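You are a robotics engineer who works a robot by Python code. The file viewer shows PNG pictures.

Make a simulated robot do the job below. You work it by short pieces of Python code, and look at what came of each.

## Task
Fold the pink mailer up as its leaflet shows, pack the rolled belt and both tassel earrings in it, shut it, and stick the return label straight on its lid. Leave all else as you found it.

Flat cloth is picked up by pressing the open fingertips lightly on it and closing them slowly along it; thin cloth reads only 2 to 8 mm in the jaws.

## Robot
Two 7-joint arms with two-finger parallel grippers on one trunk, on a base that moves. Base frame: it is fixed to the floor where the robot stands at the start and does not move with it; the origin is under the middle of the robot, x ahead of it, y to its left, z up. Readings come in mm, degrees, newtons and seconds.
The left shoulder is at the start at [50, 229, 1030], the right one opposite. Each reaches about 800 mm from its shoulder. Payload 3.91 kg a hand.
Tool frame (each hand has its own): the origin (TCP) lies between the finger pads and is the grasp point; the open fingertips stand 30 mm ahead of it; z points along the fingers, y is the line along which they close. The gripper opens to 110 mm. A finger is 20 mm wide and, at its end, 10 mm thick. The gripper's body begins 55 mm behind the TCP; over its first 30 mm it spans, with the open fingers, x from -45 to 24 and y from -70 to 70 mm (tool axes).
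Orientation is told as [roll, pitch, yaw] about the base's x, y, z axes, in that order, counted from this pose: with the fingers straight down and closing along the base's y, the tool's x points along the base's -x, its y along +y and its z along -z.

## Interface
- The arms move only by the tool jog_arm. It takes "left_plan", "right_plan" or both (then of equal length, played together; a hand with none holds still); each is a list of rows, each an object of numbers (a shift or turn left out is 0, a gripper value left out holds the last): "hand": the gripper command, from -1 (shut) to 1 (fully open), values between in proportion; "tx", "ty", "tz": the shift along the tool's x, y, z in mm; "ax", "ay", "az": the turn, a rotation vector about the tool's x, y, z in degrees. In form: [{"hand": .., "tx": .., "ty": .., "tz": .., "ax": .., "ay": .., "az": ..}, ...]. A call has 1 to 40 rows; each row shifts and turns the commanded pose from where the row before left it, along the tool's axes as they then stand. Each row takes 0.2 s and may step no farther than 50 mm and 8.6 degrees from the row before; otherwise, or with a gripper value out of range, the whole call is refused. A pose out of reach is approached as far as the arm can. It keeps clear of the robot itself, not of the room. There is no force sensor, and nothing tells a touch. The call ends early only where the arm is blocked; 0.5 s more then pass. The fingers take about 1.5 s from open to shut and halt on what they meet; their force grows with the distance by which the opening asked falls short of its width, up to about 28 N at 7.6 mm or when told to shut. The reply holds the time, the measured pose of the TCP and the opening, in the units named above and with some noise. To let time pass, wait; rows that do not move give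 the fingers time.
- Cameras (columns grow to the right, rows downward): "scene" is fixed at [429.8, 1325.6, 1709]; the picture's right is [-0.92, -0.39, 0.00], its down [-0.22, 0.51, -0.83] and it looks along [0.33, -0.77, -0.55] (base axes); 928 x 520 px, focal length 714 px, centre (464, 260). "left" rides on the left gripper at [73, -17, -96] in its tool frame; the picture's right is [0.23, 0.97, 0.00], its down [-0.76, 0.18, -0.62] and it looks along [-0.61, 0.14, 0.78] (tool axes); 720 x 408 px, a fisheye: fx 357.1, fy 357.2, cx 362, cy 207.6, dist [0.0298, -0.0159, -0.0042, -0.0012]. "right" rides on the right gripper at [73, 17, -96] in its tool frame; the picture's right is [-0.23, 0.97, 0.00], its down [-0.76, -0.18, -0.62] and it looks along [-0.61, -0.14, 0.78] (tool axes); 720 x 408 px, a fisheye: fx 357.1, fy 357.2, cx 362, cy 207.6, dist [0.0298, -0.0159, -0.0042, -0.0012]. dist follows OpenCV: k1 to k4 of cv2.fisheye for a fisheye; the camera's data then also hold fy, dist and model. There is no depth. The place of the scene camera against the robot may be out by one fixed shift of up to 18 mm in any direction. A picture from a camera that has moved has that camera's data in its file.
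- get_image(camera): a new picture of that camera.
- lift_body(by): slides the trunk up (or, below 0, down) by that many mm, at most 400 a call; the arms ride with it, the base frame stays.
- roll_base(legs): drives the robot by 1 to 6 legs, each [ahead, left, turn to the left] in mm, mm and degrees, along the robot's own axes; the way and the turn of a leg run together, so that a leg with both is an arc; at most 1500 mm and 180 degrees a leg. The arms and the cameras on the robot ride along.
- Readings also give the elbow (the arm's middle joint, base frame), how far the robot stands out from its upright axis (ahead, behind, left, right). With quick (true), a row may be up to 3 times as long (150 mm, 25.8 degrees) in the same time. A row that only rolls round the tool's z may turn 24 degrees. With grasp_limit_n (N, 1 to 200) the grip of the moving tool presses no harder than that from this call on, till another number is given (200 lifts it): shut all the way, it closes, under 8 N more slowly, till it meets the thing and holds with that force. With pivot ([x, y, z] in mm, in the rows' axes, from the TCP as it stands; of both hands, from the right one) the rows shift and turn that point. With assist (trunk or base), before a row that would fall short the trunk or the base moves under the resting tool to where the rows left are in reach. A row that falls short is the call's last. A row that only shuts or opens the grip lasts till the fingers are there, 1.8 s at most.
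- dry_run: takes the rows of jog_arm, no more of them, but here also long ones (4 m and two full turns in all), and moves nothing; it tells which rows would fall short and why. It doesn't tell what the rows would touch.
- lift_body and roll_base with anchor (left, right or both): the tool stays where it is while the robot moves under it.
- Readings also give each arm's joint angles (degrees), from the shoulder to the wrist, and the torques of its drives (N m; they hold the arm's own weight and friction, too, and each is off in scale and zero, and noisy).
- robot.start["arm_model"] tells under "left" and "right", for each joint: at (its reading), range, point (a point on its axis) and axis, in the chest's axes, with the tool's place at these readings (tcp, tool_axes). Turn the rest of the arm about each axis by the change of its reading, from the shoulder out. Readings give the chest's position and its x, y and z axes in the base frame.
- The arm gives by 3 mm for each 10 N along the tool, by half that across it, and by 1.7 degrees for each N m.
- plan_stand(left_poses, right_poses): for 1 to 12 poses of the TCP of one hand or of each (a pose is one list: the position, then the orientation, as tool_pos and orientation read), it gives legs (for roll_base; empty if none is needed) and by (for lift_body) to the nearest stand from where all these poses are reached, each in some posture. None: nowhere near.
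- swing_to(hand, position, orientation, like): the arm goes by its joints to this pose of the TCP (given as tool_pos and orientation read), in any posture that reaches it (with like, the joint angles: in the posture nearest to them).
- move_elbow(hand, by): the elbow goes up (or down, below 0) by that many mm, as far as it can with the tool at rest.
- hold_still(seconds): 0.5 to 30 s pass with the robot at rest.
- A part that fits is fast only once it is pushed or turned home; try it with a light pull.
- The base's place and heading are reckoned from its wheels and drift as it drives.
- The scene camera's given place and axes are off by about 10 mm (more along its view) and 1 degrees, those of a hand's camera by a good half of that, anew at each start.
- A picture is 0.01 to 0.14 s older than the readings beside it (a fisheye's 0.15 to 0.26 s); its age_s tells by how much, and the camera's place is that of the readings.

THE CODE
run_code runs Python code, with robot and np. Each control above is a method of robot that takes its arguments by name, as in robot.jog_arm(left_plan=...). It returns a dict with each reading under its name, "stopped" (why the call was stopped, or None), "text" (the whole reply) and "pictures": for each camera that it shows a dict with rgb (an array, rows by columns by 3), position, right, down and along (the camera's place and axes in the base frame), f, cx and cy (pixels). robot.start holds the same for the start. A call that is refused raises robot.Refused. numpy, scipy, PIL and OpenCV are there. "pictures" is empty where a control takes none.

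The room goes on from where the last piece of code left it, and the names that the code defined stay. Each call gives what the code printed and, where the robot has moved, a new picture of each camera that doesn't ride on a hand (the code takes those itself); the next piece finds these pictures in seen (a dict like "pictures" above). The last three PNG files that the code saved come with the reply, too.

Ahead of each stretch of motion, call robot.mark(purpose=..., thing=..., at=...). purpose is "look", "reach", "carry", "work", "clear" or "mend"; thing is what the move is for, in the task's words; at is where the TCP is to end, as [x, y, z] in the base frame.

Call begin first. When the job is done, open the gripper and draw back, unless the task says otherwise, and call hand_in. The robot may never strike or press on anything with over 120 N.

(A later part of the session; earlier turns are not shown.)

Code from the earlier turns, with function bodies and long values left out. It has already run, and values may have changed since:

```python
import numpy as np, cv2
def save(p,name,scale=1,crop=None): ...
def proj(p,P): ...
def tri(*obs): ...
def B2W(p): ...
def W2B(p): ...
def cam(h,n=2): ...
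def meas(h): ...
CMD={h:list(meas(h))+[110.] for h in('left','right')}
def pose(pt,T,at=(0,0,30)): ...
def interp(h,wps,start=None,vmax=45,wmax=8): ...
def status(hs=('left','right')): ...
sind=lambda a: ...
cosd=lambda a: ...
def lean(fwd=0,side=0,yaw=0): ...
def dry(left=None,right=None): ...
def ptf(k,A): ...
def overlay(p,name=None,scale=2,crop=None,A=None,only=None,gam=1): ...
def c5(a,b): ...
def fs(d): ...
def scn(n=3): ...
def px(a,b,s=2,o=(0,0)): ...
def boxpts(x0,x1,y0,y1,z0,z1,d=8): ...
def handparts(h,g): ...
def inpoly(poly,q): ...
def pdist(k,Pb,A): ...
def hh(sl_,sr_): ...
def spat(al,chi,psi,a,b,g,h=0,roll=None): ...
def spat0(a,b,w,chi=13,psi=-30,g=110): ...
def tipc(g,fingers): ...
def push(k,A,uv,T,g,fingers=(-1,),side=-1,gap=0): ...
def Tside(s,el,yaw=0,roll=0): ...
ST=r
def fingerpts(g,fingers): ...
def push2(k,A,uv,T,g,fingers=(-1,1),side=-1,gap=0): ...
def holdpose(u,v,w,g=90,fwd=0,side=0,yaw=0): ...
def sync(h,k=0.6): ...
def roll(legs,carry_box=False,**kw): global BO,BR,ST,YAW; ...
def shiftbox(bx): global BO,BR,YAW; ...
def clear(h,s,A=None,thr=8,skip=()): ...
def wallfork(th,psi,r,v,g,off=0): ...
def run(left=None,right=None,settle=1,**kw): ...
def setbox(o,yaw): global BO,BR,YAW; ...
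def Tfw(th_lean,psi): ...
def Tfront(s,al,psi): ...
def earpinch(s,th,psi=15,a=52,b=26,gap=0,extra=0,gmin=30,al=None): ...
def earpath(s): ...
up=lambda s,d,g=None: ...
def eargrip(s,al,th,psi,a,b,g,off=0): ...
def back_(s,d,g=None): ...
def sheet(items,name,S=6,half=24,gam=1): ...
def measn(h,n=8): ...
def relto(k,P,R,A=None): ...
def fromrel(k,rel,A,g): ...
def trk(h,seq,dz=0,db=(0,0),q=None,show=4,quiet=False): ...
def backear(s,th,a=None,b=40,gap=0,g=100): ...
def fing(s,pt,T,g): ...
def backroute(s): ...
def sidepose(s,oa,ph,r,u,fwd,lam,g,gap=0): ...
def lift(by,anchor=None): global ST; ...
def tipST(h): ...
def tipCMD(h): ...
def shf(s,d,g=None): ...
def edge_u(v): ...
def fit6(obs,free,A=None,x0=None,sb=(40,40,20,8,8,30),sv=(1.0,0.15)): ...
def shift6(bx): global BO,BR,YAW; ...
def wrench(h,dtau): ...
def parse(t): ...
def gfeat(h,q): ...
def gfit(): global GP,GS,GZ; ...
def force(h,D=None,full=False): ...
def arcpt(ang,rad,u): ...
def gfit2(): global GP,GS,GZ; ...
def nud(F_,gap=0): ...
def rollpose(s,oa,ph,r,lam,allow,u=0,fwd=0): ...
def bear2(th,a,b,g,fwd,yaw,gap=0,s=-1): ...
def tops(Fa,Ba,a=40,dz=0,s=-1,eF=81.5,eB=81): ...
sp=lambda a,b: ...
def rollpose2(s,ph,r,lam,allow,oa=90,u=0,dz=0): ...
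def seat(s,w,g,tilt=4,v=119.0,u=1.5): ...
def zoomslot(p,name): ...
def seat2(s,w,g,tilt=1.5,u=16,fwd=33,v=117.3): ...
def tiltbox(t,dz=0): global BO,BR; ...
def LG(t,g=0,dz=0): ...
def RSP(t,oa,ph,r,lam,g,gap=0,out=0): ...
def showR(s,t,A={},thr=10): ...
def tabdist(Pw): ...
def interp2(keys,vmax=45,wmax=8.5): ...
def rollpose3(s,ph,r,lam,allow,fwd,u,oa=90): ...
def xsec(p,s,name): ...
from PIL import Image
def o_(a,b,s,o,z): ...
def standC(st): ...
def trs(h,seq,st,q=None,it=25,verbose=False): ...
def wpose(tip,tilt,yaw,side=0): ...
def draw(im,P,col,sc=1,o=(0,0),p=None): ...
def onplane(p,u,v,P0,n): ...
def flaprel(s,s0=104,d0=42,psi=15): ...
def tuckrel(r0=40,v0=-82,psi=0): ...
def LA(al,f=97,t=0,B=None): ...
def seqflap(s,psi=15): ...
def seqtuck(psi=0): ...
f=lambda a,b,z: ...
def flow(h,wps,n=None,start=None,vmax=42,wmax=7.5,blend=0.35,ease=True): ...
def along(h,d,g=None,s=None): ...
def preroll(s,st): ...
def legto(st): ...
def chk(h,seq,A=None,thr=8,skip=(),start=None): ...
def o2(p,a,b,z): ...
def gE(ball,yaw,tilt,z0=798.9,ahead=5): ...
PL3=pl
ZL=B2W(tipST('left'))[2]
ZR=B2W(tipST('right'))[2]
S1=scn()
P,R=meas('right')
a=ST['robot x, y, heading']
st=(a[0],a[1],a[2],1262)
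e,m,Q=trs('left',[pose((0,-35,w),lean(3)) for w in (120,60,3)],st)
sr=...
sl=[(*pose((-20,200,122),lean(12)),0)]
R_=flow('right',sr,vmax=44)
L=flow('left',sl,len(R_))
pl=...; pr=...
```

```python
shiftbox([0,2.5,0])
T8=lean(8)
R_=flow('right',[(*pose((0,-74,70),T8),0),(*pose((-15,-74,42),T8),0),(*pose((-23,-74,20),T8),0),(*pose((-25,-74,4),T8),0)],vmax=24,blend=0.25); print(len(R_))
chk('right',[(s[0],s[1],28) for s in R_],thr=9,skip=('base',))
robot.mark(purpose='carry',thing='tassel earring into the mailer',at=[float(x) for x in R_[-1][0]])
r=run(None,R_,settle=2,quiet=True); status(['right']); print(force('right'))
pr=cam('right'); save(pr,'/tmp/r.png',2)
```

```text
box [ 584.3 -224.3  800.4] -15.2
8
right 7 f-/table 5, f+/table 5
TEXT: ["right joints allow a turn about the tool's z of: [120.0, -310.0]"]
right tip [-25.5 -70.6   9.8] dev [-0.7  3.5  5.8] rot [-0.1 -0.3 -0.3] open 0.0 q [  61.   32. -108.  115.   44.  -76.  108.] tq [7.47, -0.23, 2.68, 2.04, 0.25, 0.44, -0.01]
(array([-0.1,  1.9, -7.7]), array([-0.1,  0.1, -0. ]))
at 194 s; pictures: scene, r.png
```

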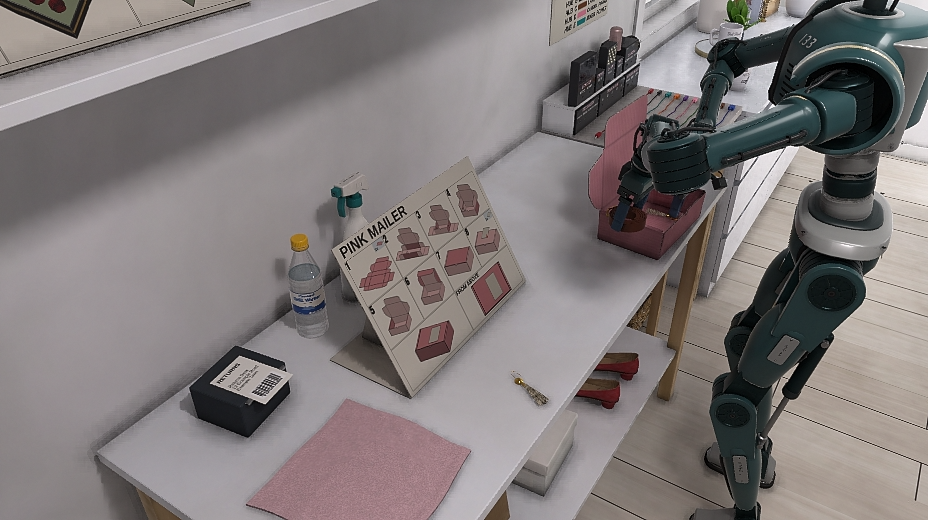

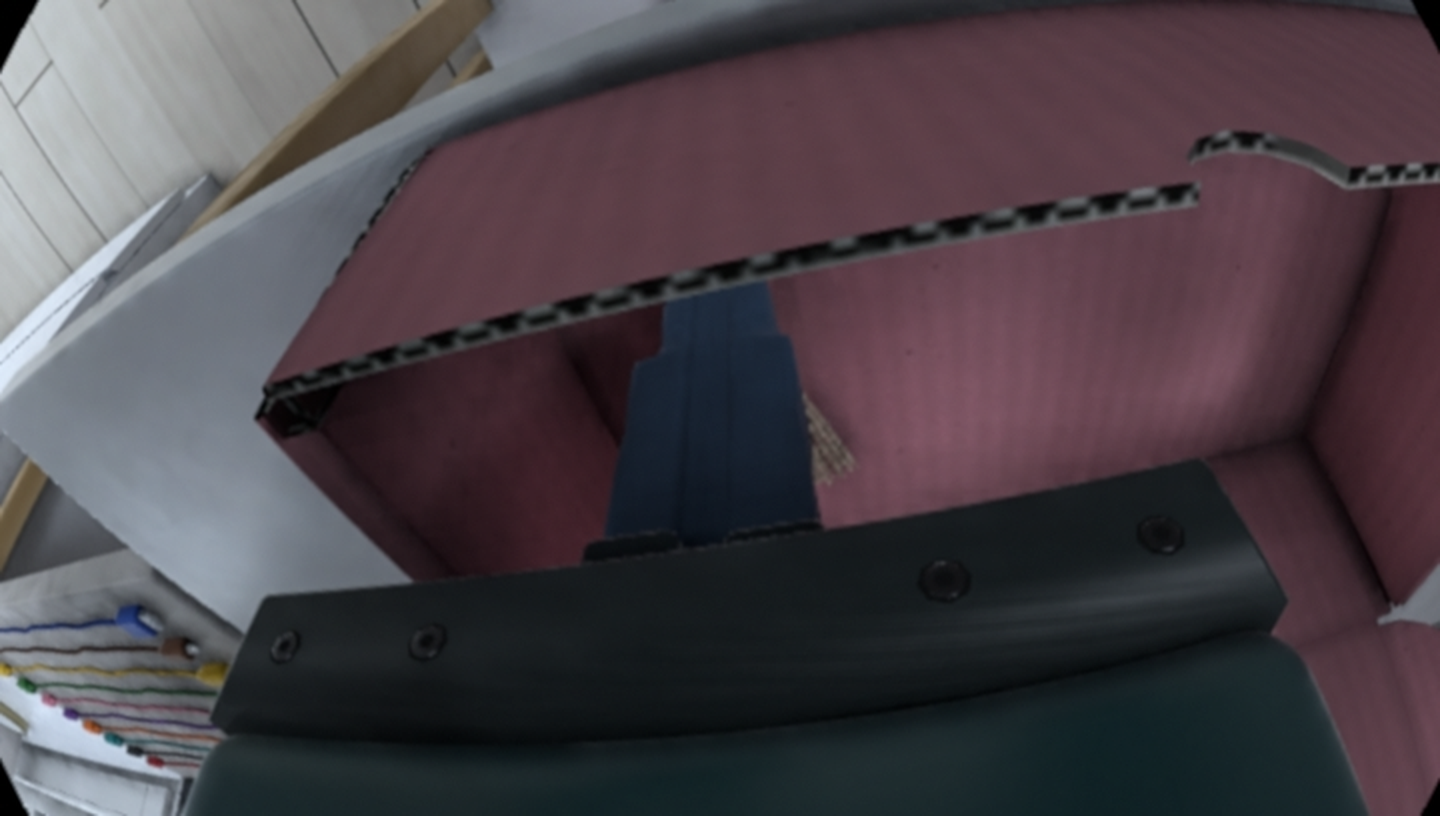

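```python
R_=flow('right',[(*pose((-27,-73,45),T8),0),(*pose((-30,-76,112),T8),24)],ease=False)
robot.mark(purpose='clear',thing='tassel earring',at=[float(x) for x in R_[-1][0]])
r=run(None,R_,settle=1,quiet=True); status(['right'])
pr=cam('right'); overlay(pr,'/tmp/r.png'); S1=scn(); save(S1,'/tmp/a.png',6,(565,90,745,290))
```

```text
TEXT: ["right joints allow a turn about the tool's z of: [90.0, -310.0]"]
right tip [-29.7 -75.1 113.6] dev [0.3 0.9 1.6] rot [ 0.1 -0.  -0.3] open 23.9 q [  70.   36. -100.  129.   56.  -87.  110.] tq [10.21, 0.72, 4.66, 2.45, -0.06, -0.08, 0.01]
at 195 s; pictures: scene, r.png, a.png
```

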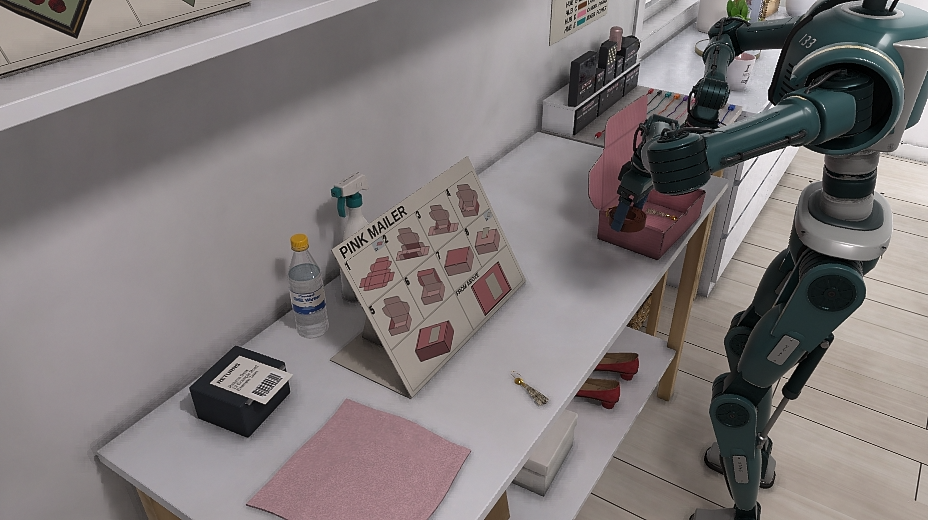

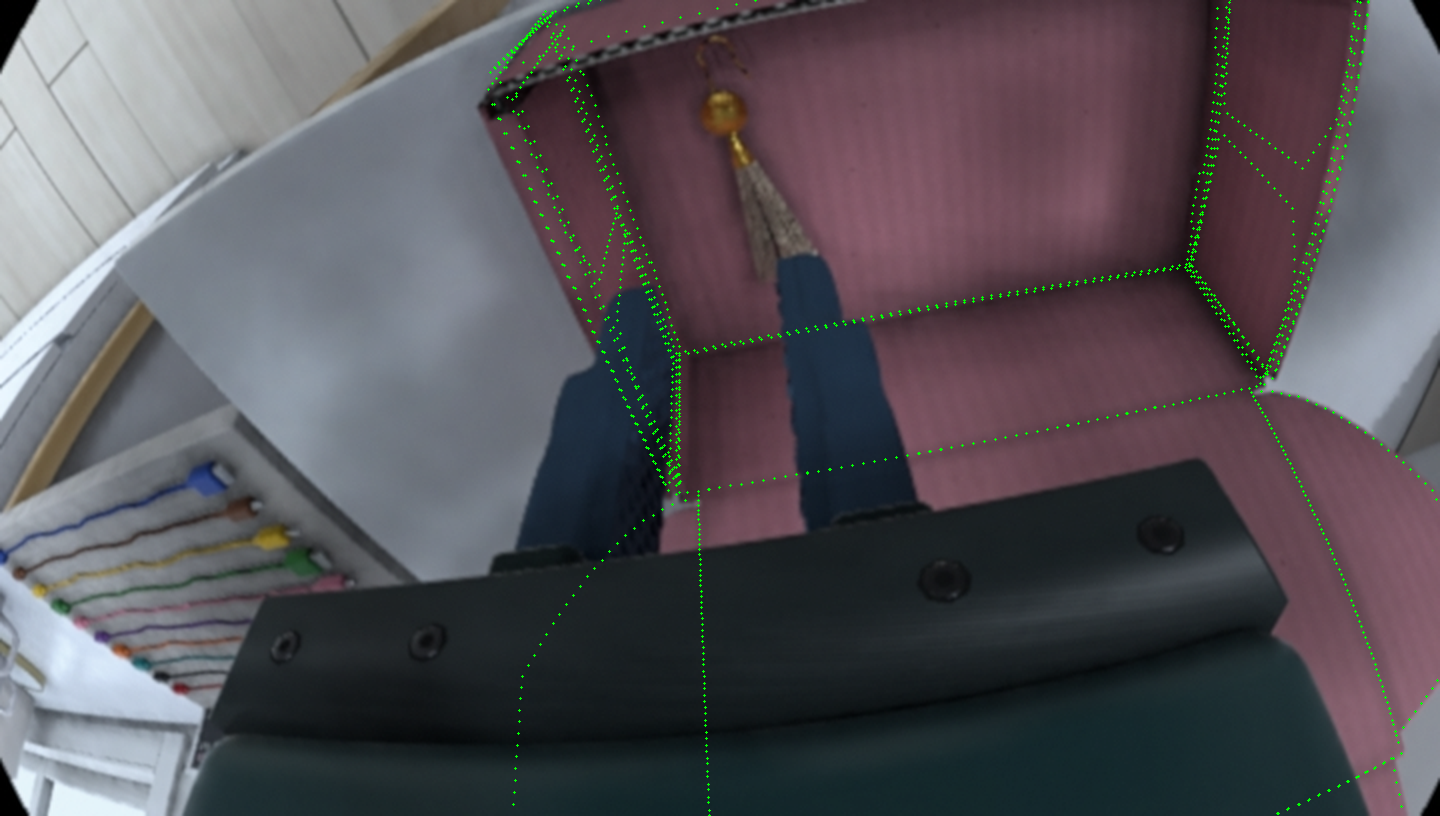

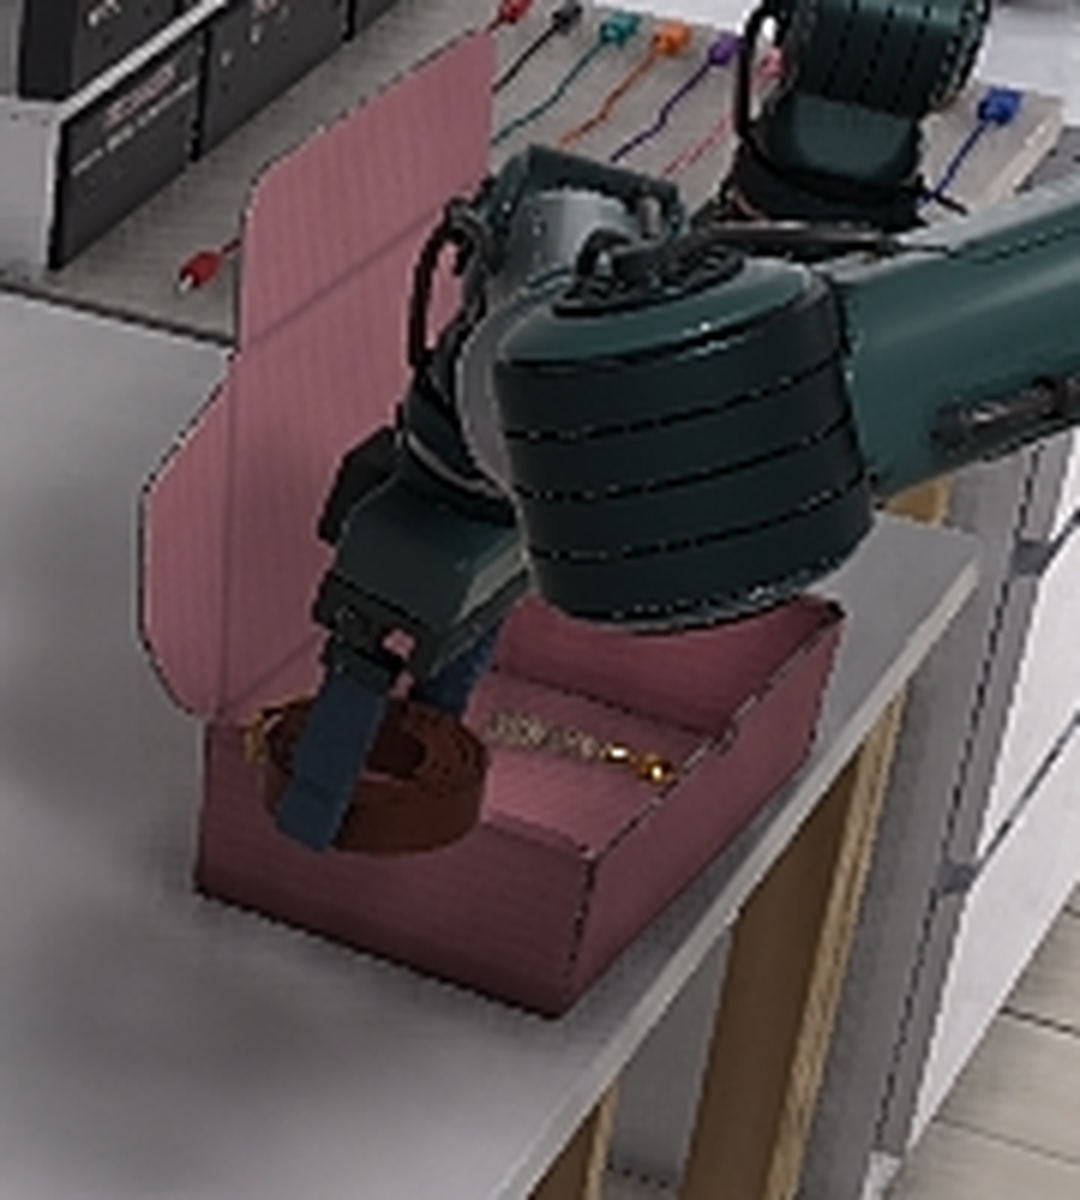

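```python
shiftbox([1,-1.5,0])
print('E2 in box',W2B(o2(pr,723,112,804)),W2B(o2(pr,790,270,803)),W2B(o2(pr,718,36,802)))
T12=lean(12)
L=flow('left',[(*pose((2,70,118),T12),0),(*pose((10,38,85),T12),0),(*pose((11,38,22),T12),0)],vmax=36)+interp('left',[(*pose((11,38,6.5),T12),0,2)],start=(*pose((11,38,22),T12),0))
R_=flow('right',[(*pose((-35,-150,140),lean(8,0,10)),24),(*pose((-20,-245,170),lean(6,0,25)),24)]); print(len(L),len(R_))
R_=R_+[R_[-1]]*(len(L)-len(R_))
chk('left',[(s[0],s[1],84) for s in L],thr=10,skip=('base',),start=(*CMD['left'][:2],84)); chk('right',R_,thr=15); print([hh((*a[:2],84),b) for a,b in zip(L,R_)])
if dry(L,R_):
    robot.mark(purpose='carry',thing='rolled belt into the mailer',at=[float(x) for x in L[-1][0]])
    r=run(L,R_,settle=2,quiet=True); status(); print(force('left'))
    pl=cam('left'); overlay(pl,'/tmp/l.png')
```

```text
box [ 584.8 -226.   800.4] -15.2
E2 in box [-29.3 -71.1   3.6] [ 41.  -60.7   2.6] [-55.2 -66.7   1.6]
10 6
left 9 f-/table 6, f+/table 6
[133, 133, 132, 135, 148, 164, 168, 168, 168, 168]
every row is in reach
TEXT: ["left joints allow a turn about the tool's z of: [280.0, -140.0]", "right joints allow a turn about the tool's z of: [120.0, -220.0]"]
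left tip [10.9 36.9  7.9] dev [-0.  -1.1  1.4] rot [0.1 0.1 0.1] open 83.5 q [  64.   15. -106.   97.   48.  -70.   82.] tq [9.15, 0.03, 6.07, 3.1, -0.09, -0.01, 0.05]
right tip [ -18.7 -245.1  168. ] dev [ 1.2 -0.1 -2. ] rot [-0.1 -0.2 -0. ] open 23.9 q [  81.   81. -101.  143.   68.  -76.   53.] tq [5.4, 0.91, 4.12, 1.42, -0.02, 0.04, -0.04]
(array([-0.1,  1.7,  1.1]), array([-0.4, -0.1, -0.1]))
at 198 s; pictures: scene, l.png
```

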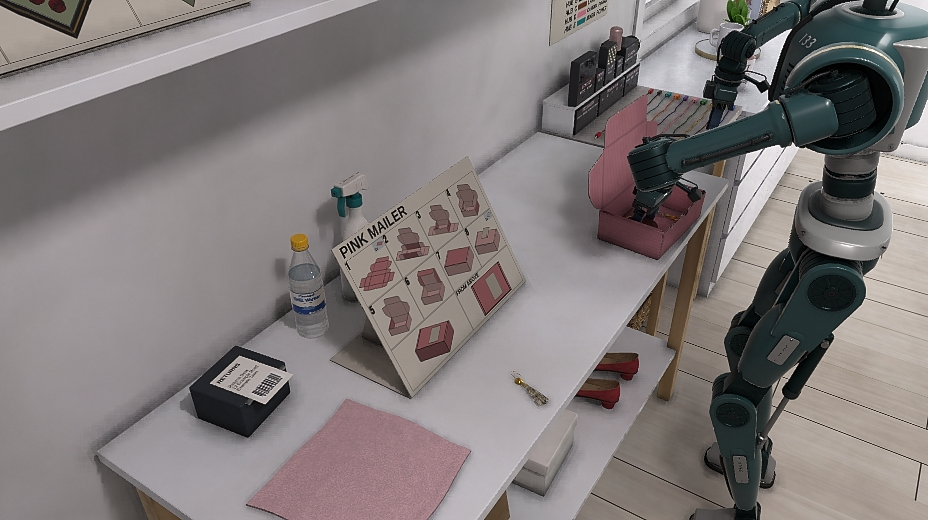

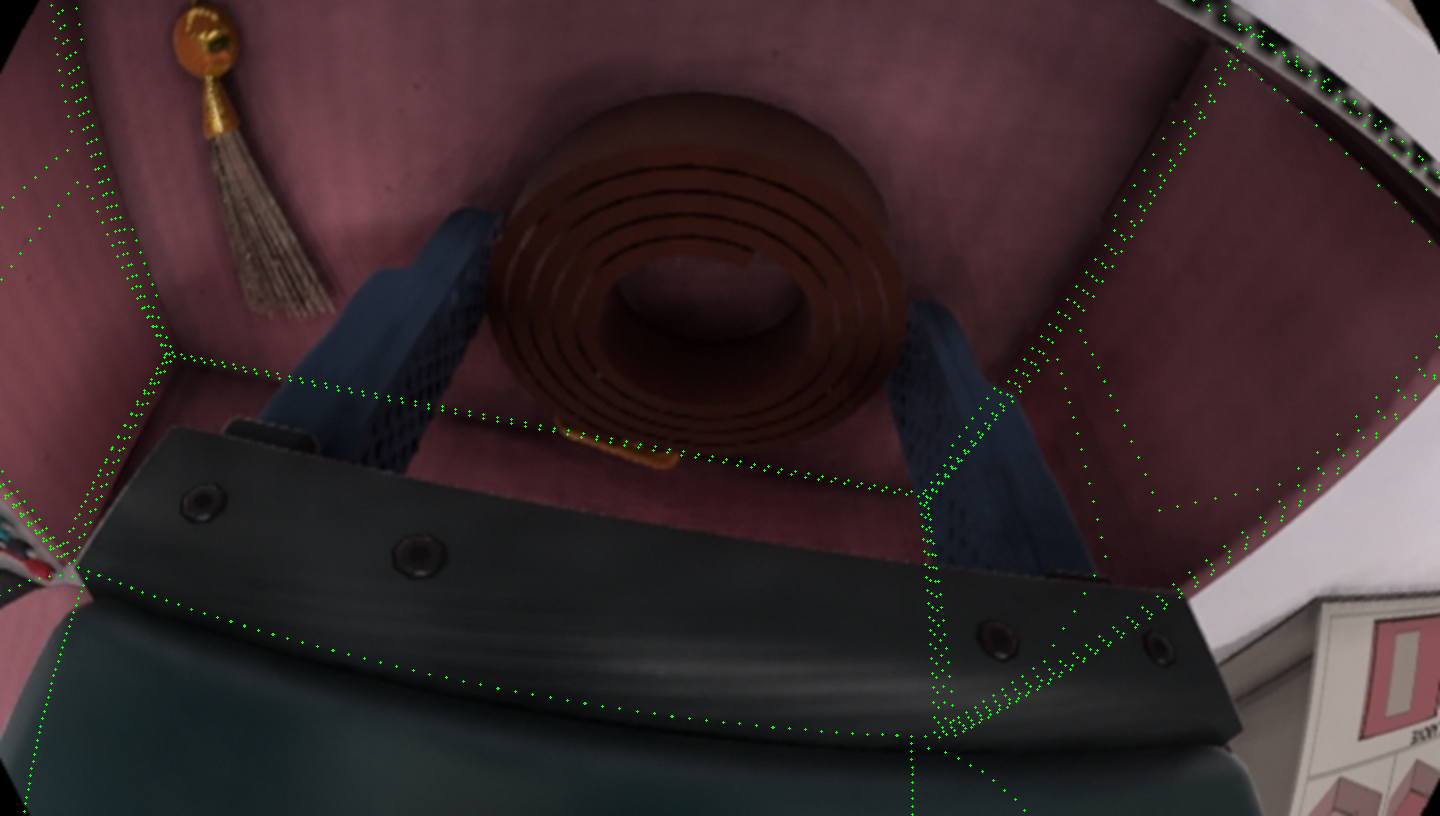

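```python
robot.mark(purpose='clear',thing='rolled belt',at=[float(x) for x in pose((8,38,100),T12)[0]])
s0=(*pose((11,38,5.8),T12),97)
r=run([s0],None,settle=1,quiet=True); print(r['left_gripper_width'])
hov=(*wpose((697.5,400.5,835),2,-31),34)
L=flow('left',[(*pose((6,38,105),T12),97),(*pose((-25,150,122),lean(9,0,-3)),70),(*wpose((672,330,890),3,-29),40),hov],vmax=45); print(len(L))
chk('left',L,thr=10,skip=('base',)); print(trk('left',L,quiet=True))
if dry(L):
    r=run(L[:3],None,settle=0,quiet=True) if False else None
    robot.mark(purpose='reach',thing='tassel earring',at=[float(x) for x in hov[0]])
    r=run(L,None,settle=2,quiet=True); status(['left'])
    pl=cam('left'); save(pl,'/tmp/l.png',2); S1=scn(); overlay(S1,'/tmp/a.png',6,(565,90,745,290))
```

```text
TEXT: ["left joints allow a turn about the tool's z of: [280.0, -140.0]"]
97.3
18
((0, 21), array([ 39.2,  56.5, -39. ,  45.6,  69.5, -74.9, -49.4]))
every row is in reach
TEXT: ["left joints allow a turn about the tool's z of: [120.0, -220.0]"]
left tip [-55.4 634.8  35.7] dev [0.2 0.5 1.1] rot [0.3 0.3 0. ] open 33.7 q [  68.   62. -101.   46.  106.  -60.  -48.] tq [9.26, 5.67, 4.19, -0.71, 0.13, -0.03, 0.07]
at 203 s; pictures: scene, l.png, a.png
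```

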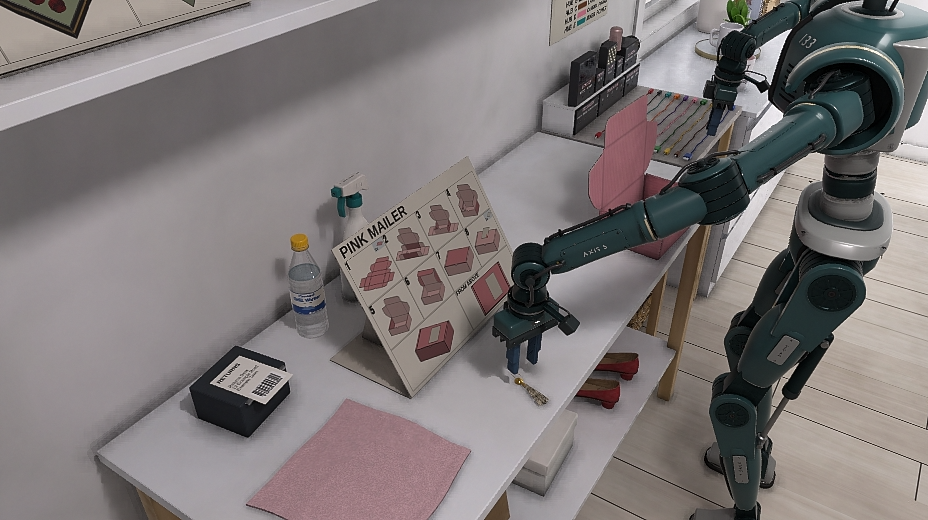

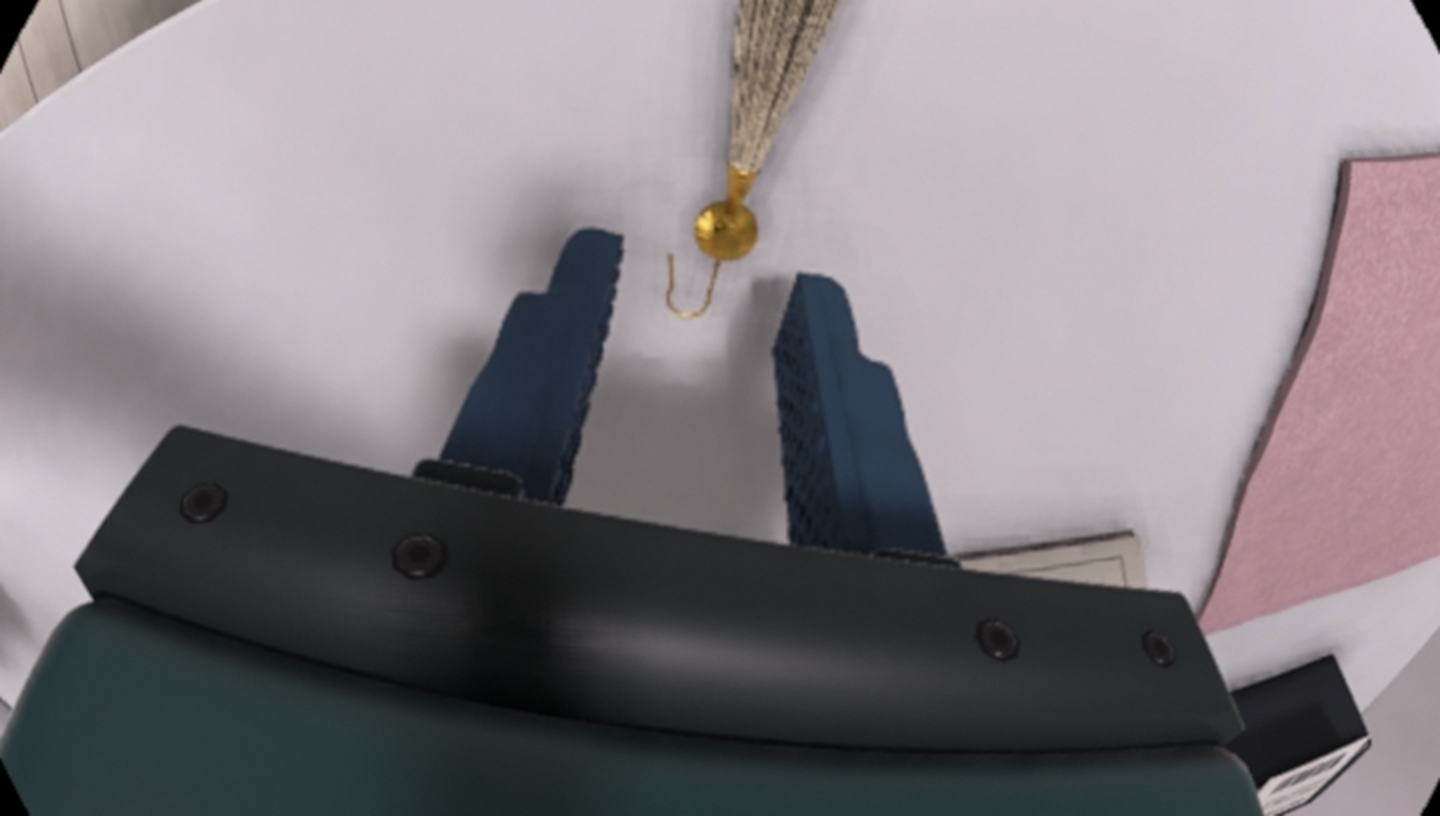

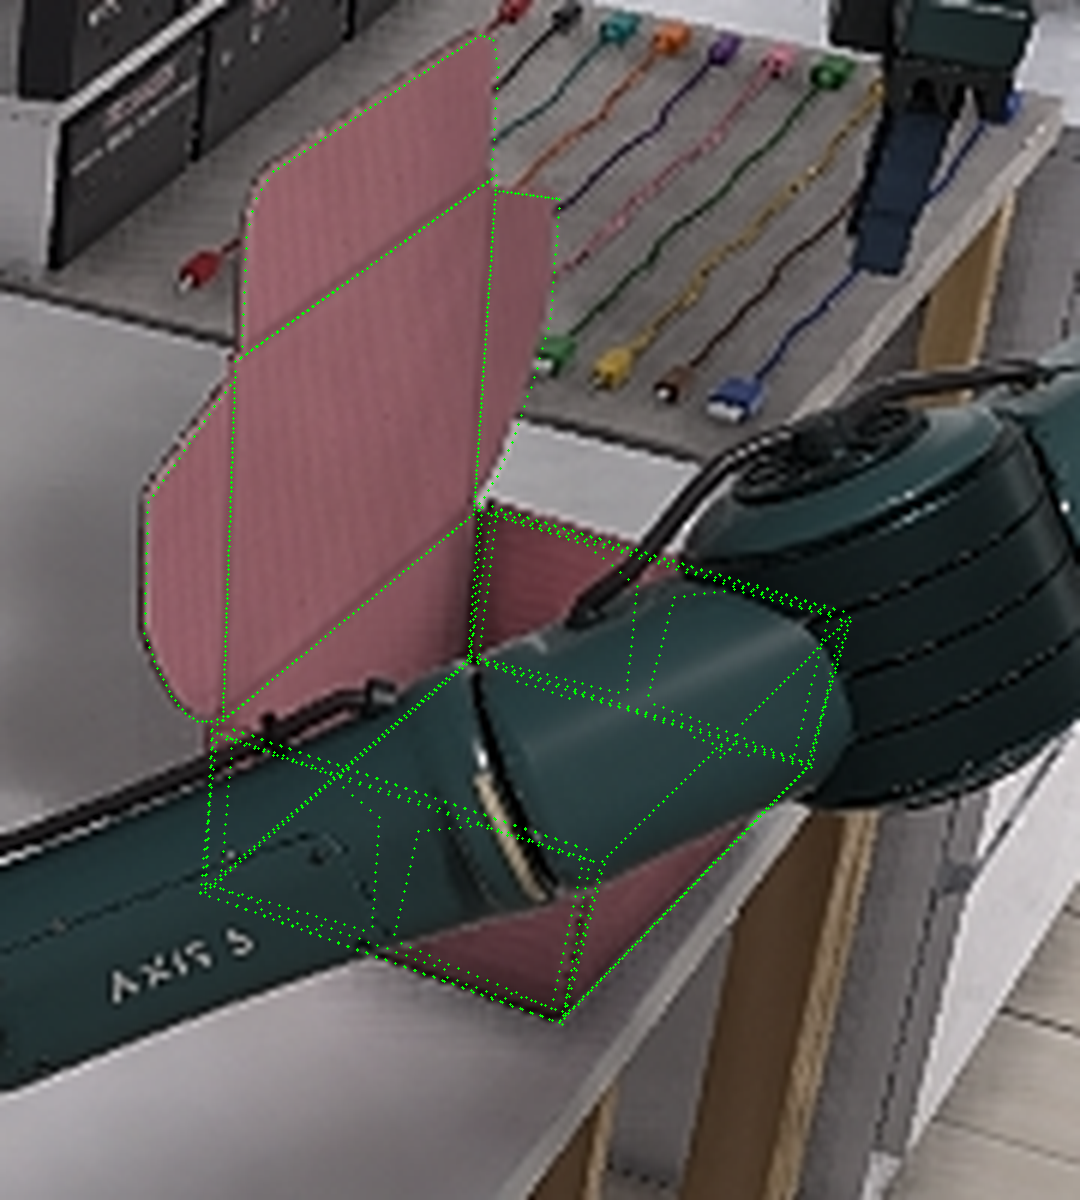

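```python
b=o2(pl,726,231,802.5); c_=o2(pl,743,170,802); print(b,c_,o2(pl,670,255,801),o2(pl,788,2,801),tri((pl,*px(726,231)),(PL3,*px(1063,375))))
PL4=pl
yw=-32; g1=wpose((b[0]-3.5*cosd(yw),b[1]-3.5*sind(yw),798.8),0,yw)
L=interp('left',[(g1[0]+[0,0,10],g1[1],32,2),(*g1,30,2)])
r=run(L,None,settle=2,quiet=True); status(['left']); print(force('left'),B2W(tipST('left')))
pl=cam('left'); save(pl,'/tmp/l.png',4,(240,40,480,240))
```

```text
[701.2 405.1 802.5] [687.5 413.6 802. ] [703.9 389.5 801. ] [652.7 434.4 801. ] (array([702. , 404.8, 799. ]), [0.7, 0.7])
TEXT: ["left joints allow a turn about the tool's z of: [110.0, -230.0]"]
left tip [-58.1 641.2  -0.9] dev [-1.5  0.8  0.7] rot [-0.2  0.2 -0.2] open 29.9 q [ 61.  54. -98.  32. 109. -60. -56.] tq [9.02, 6.33, 3.37, -1.46, 0.22, -0.12, 0.0]
(array([-0.1,  0.5,  0.8]), array([-0.2, -0. , -0. ])) [697.3 407.7 799. ]
at 205 s; pictures: scene, l.png
```

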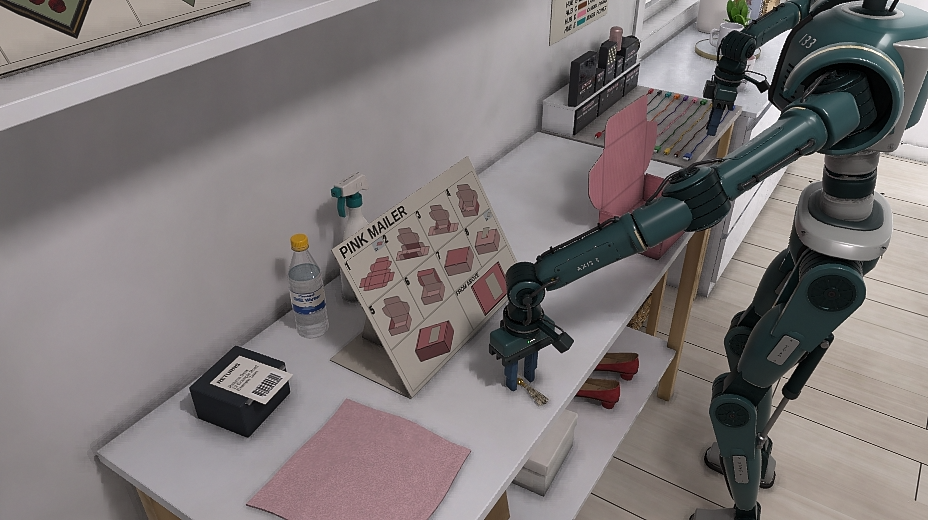

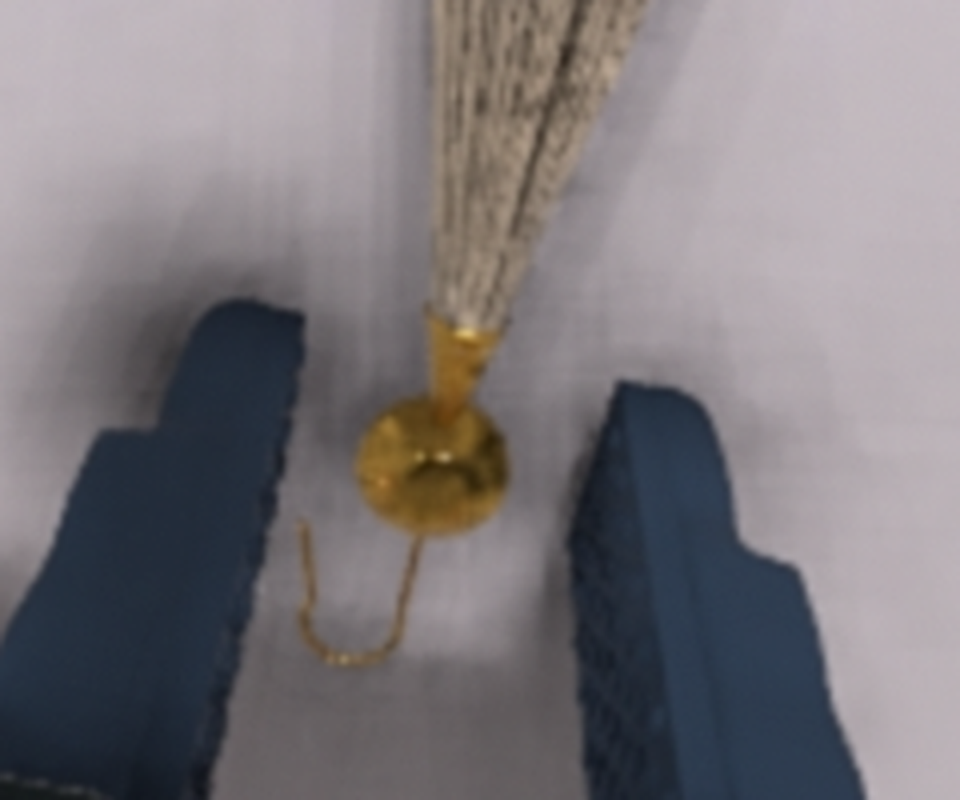

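```python
s=(CMD['left'][0]+[0,0,-1.3],CMD['left'][1],0)
r=run([s],None,settle=4,quiet=True,grasp_limit_n=14); status(['left']); print(force('left'))
pl=cam('left'); save(pl,'/tmp/a.png',4,(240,40,480,240))
if 9<r['left_gripper_width']<20:
    robot.mark(purpose='carry',thing='tassel earring into the mailer',at=[float(x) for x in pose((22,-30,4),lean(8))[0]])
    L=flow('left',[(s[0]+[-2,-6,60],s[1],0),(*pose((-45,560,130),lean(2,0,-14)),0)])
    r=run(L,None,settle=1,quiet=True); status(['left'])
    pl=cam('left'); save(pl,'/tmp/l.png',2); S1=scn(); save(S1,'/tmp/b.png',6,(480,270,620,400))
```

```text
TEXT: ["left joints allow a turn about the tool's z of: [110.0, -230.0]"]
left tip [-57.3 640.1  -1.3] dev [-0.7 -0.4  1.6] rot [ 0.   0.1 -0.1] open 14.9 q [ 61.  54. -98.  32. 109. -60. -56.] tq [8.02, 6.16, 3.26, -0.67, 0.32, 0.08, 0.04]
(array([-0.4, -0.1, -2.2]), array([-0. , -0.3,  0. ]))
TEXT: ["left joints allow a turn about the tool's z of: [150.0, -190.0]"]
left tip [-46.9 559.4 131.2] dev [-1.8 -0.6  1.2] rot [0.2 0.3 0.2] open 14.9 q [  83.   75. -101.   79.   92.  -70.  -23.] tq [7.09, 1.71, 6.53, -0.08, 0.26, -0.11, -0.02]
at 207 s; pictures: scene, a.png, l.png, b.png
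```

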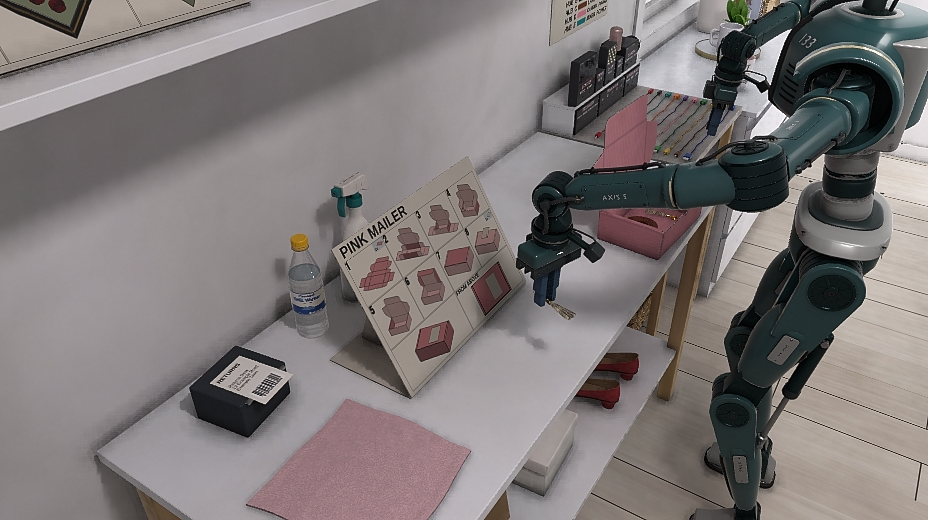

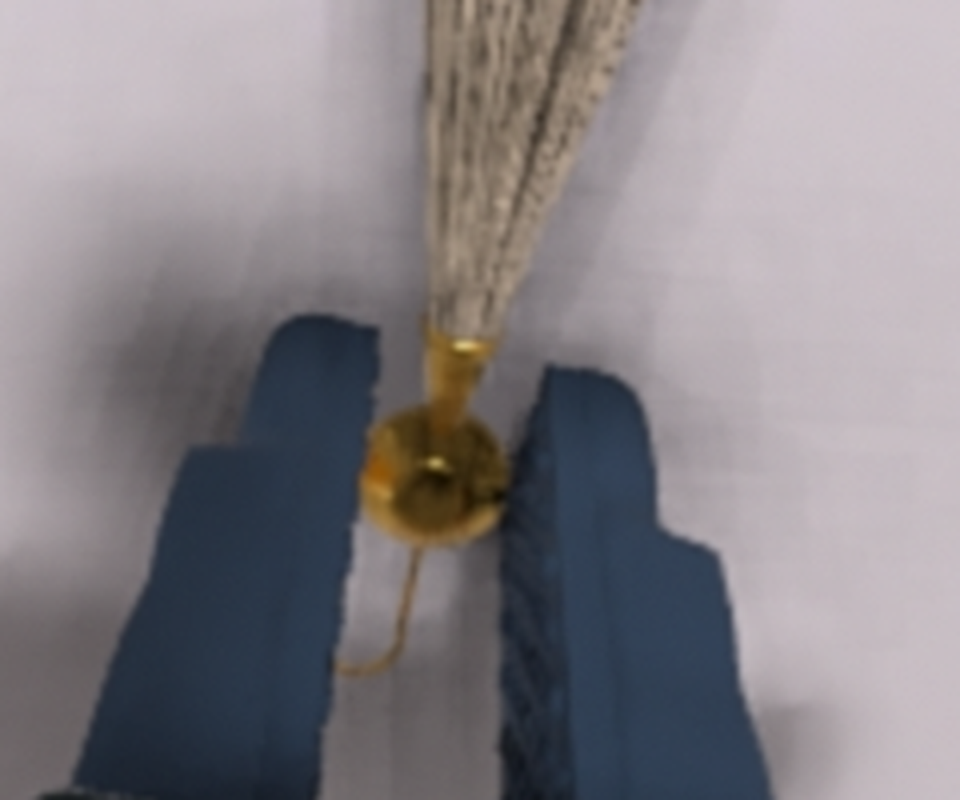

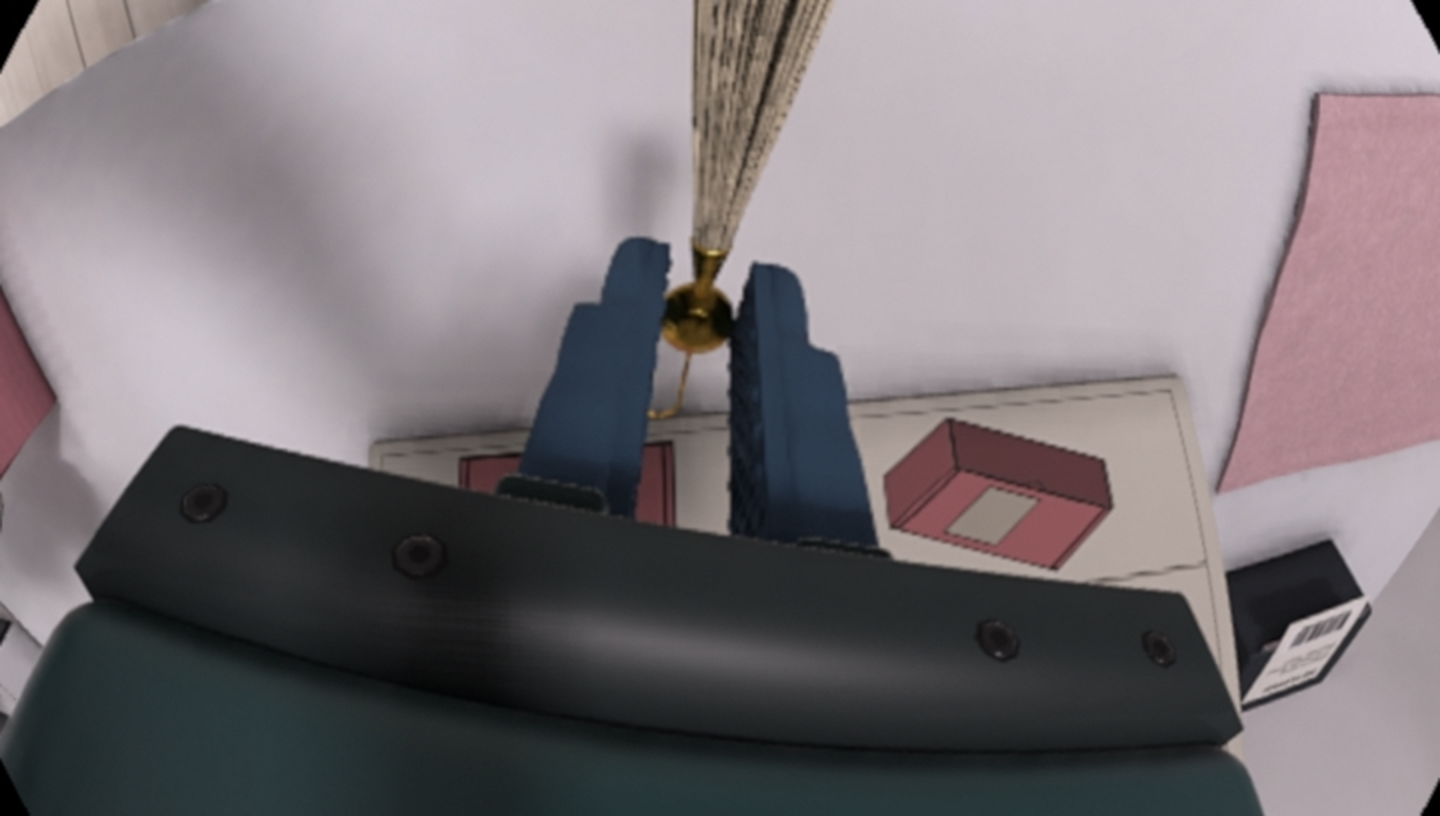

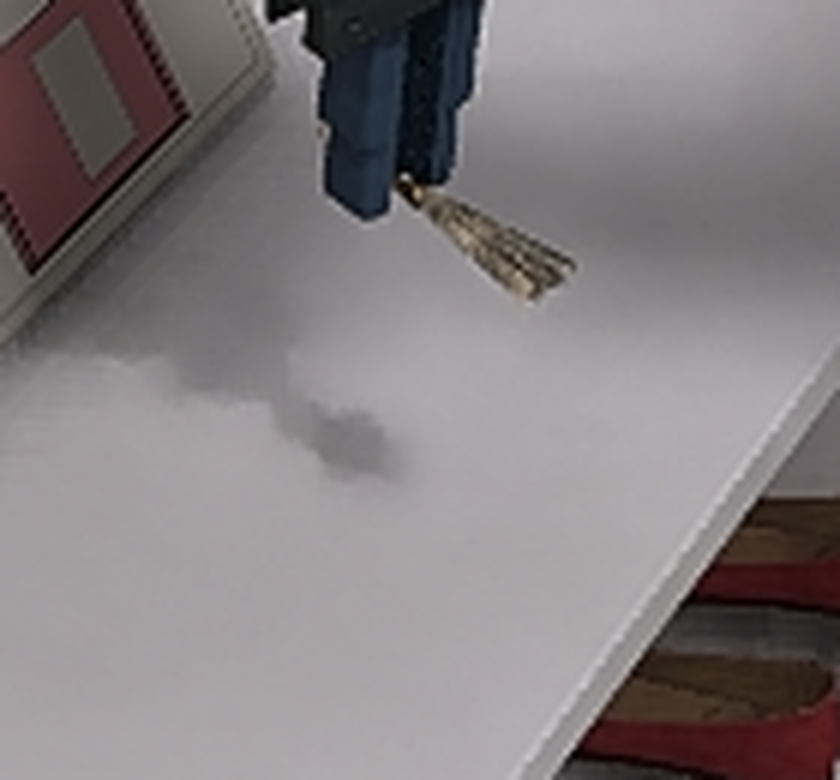

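```python
T3=lean(3)
L=flow('left',[(*pose((0,200,135),lean(3,0,-3)),0),(*pose((18,-5,128),T3),0),(*pose((21,-30,85),T3),0),(*pose((21,-30,24),T3),0)],vmax=45)
chk('left',[(s[0],s[1],15) for s in L],thr=14,skip=('base',)); print(len(L),trk('left',L,quiet=True),hh(L[-1],CMD['right']),hh(L[-4],CMD['right']))
if dry(L):
    r=run(L,None,settle=2,quiet=True); status(['left'])
    pl=cam('left'); overlay(pl,'/tmp/l.png',gam=0.7)
```

```text
17 ((0, 26), array([ 49.7,   2.5, -83.6,  82.7,  46.8, -87.3,  65.5])) 107 105
every row is in reach
TEXT: ["left joints allow a turn about the tool's z of: [250.0, -130.0]"]
left tip [ 21.1 -28.7  22.9] dev [ 0.2  1.3 -1.1] rot [-0.   0.1  0.1] open 14.9 q [  70.    1. -108.   83.   68.  -70.   77.] tq [10.54, -0.91, 6.23, 2.23, 0.05, -0.02, 0.08]
at 211 s; pictures: scene, l.png
```

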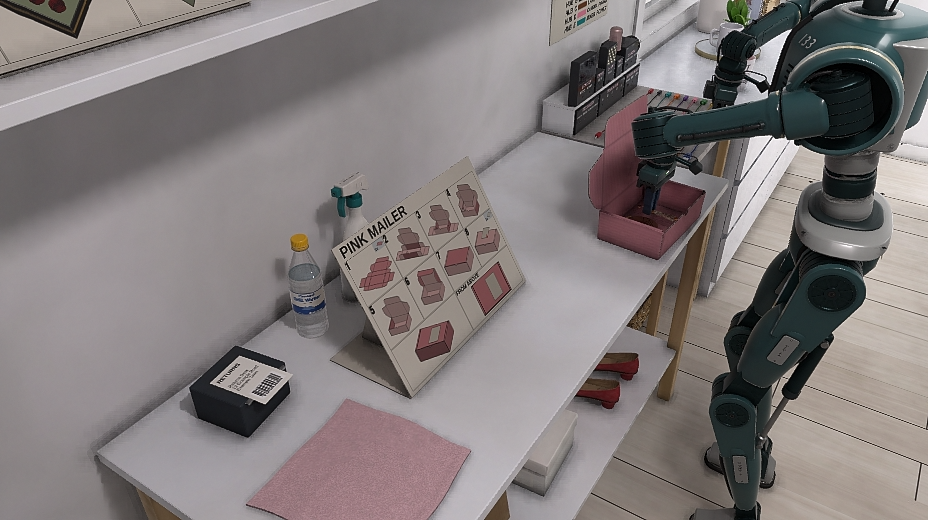

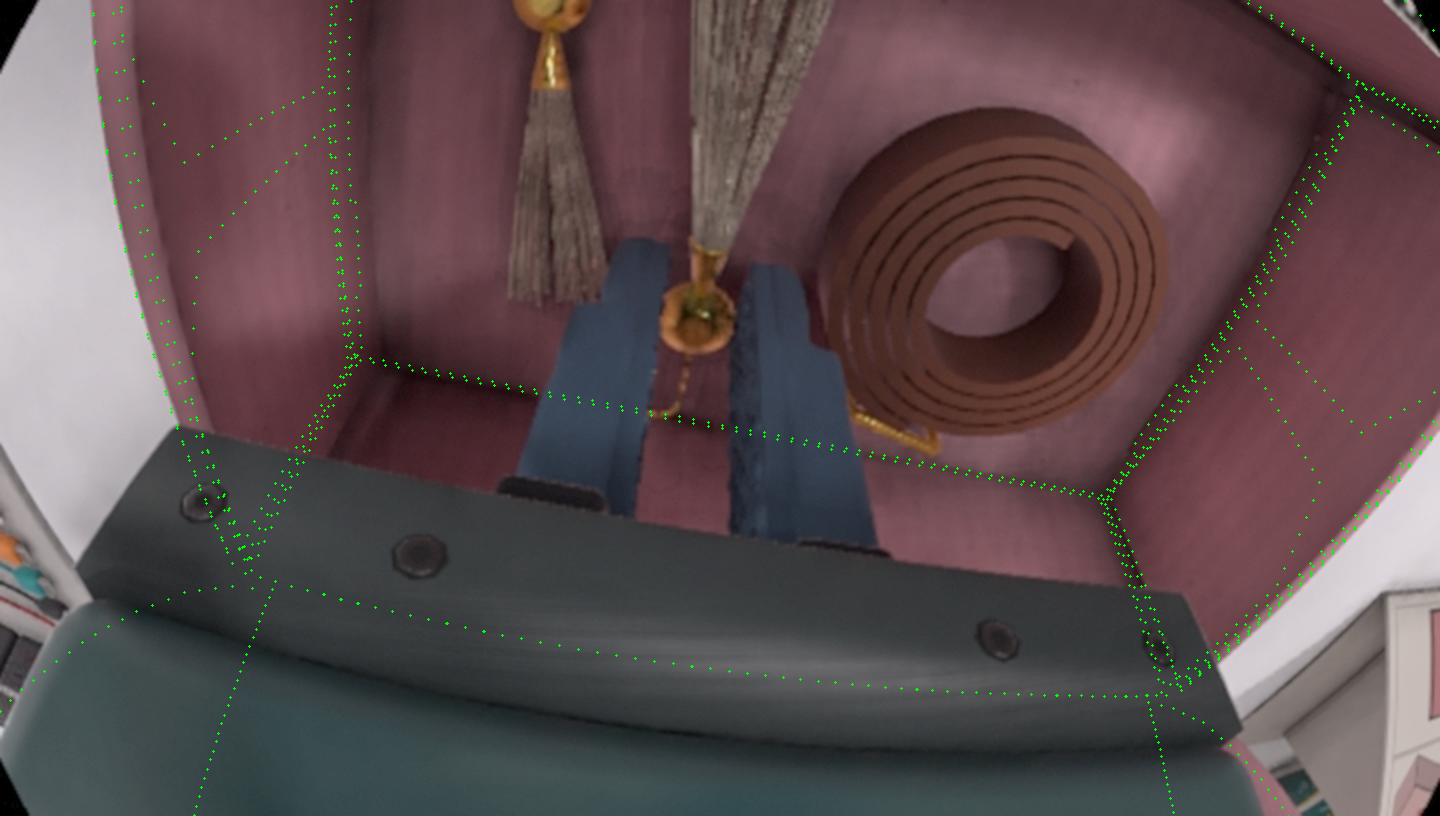

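```python
pl=cam('left',6); PL5=pl
im=(255*(pl['rgb']/255.)**0.6).astype(np.uint8)
a=Image.fromarray(im).crop((110,0,260,230)).resize((750,1150),Image.BICUBIC); b=Image.fromarray(im).crop((550,20,700,250)).resize((750,1150),Image.BICUBIC)
out=np.hstack([np.array(a),np.array(b)])
for sgn,o,x0 in((-1,(110,0),0),(1,(550,20),750)):
    for v,col in((112.5,(0,255,0)),(107,(255,255,0))):
        for u in range(-72,76,8):
            q=(proj(pl,B2W([u,sgn*v,0]))+0.5-o)*5
            if 0<q[0]<750: cv2.circle(out,(int(q[0])+x0,int(q[1])),2,col,-1)
Image.fromarray(out).save('/tmp/a.png')
```

```text
at 211 s; pictures: a.png
```

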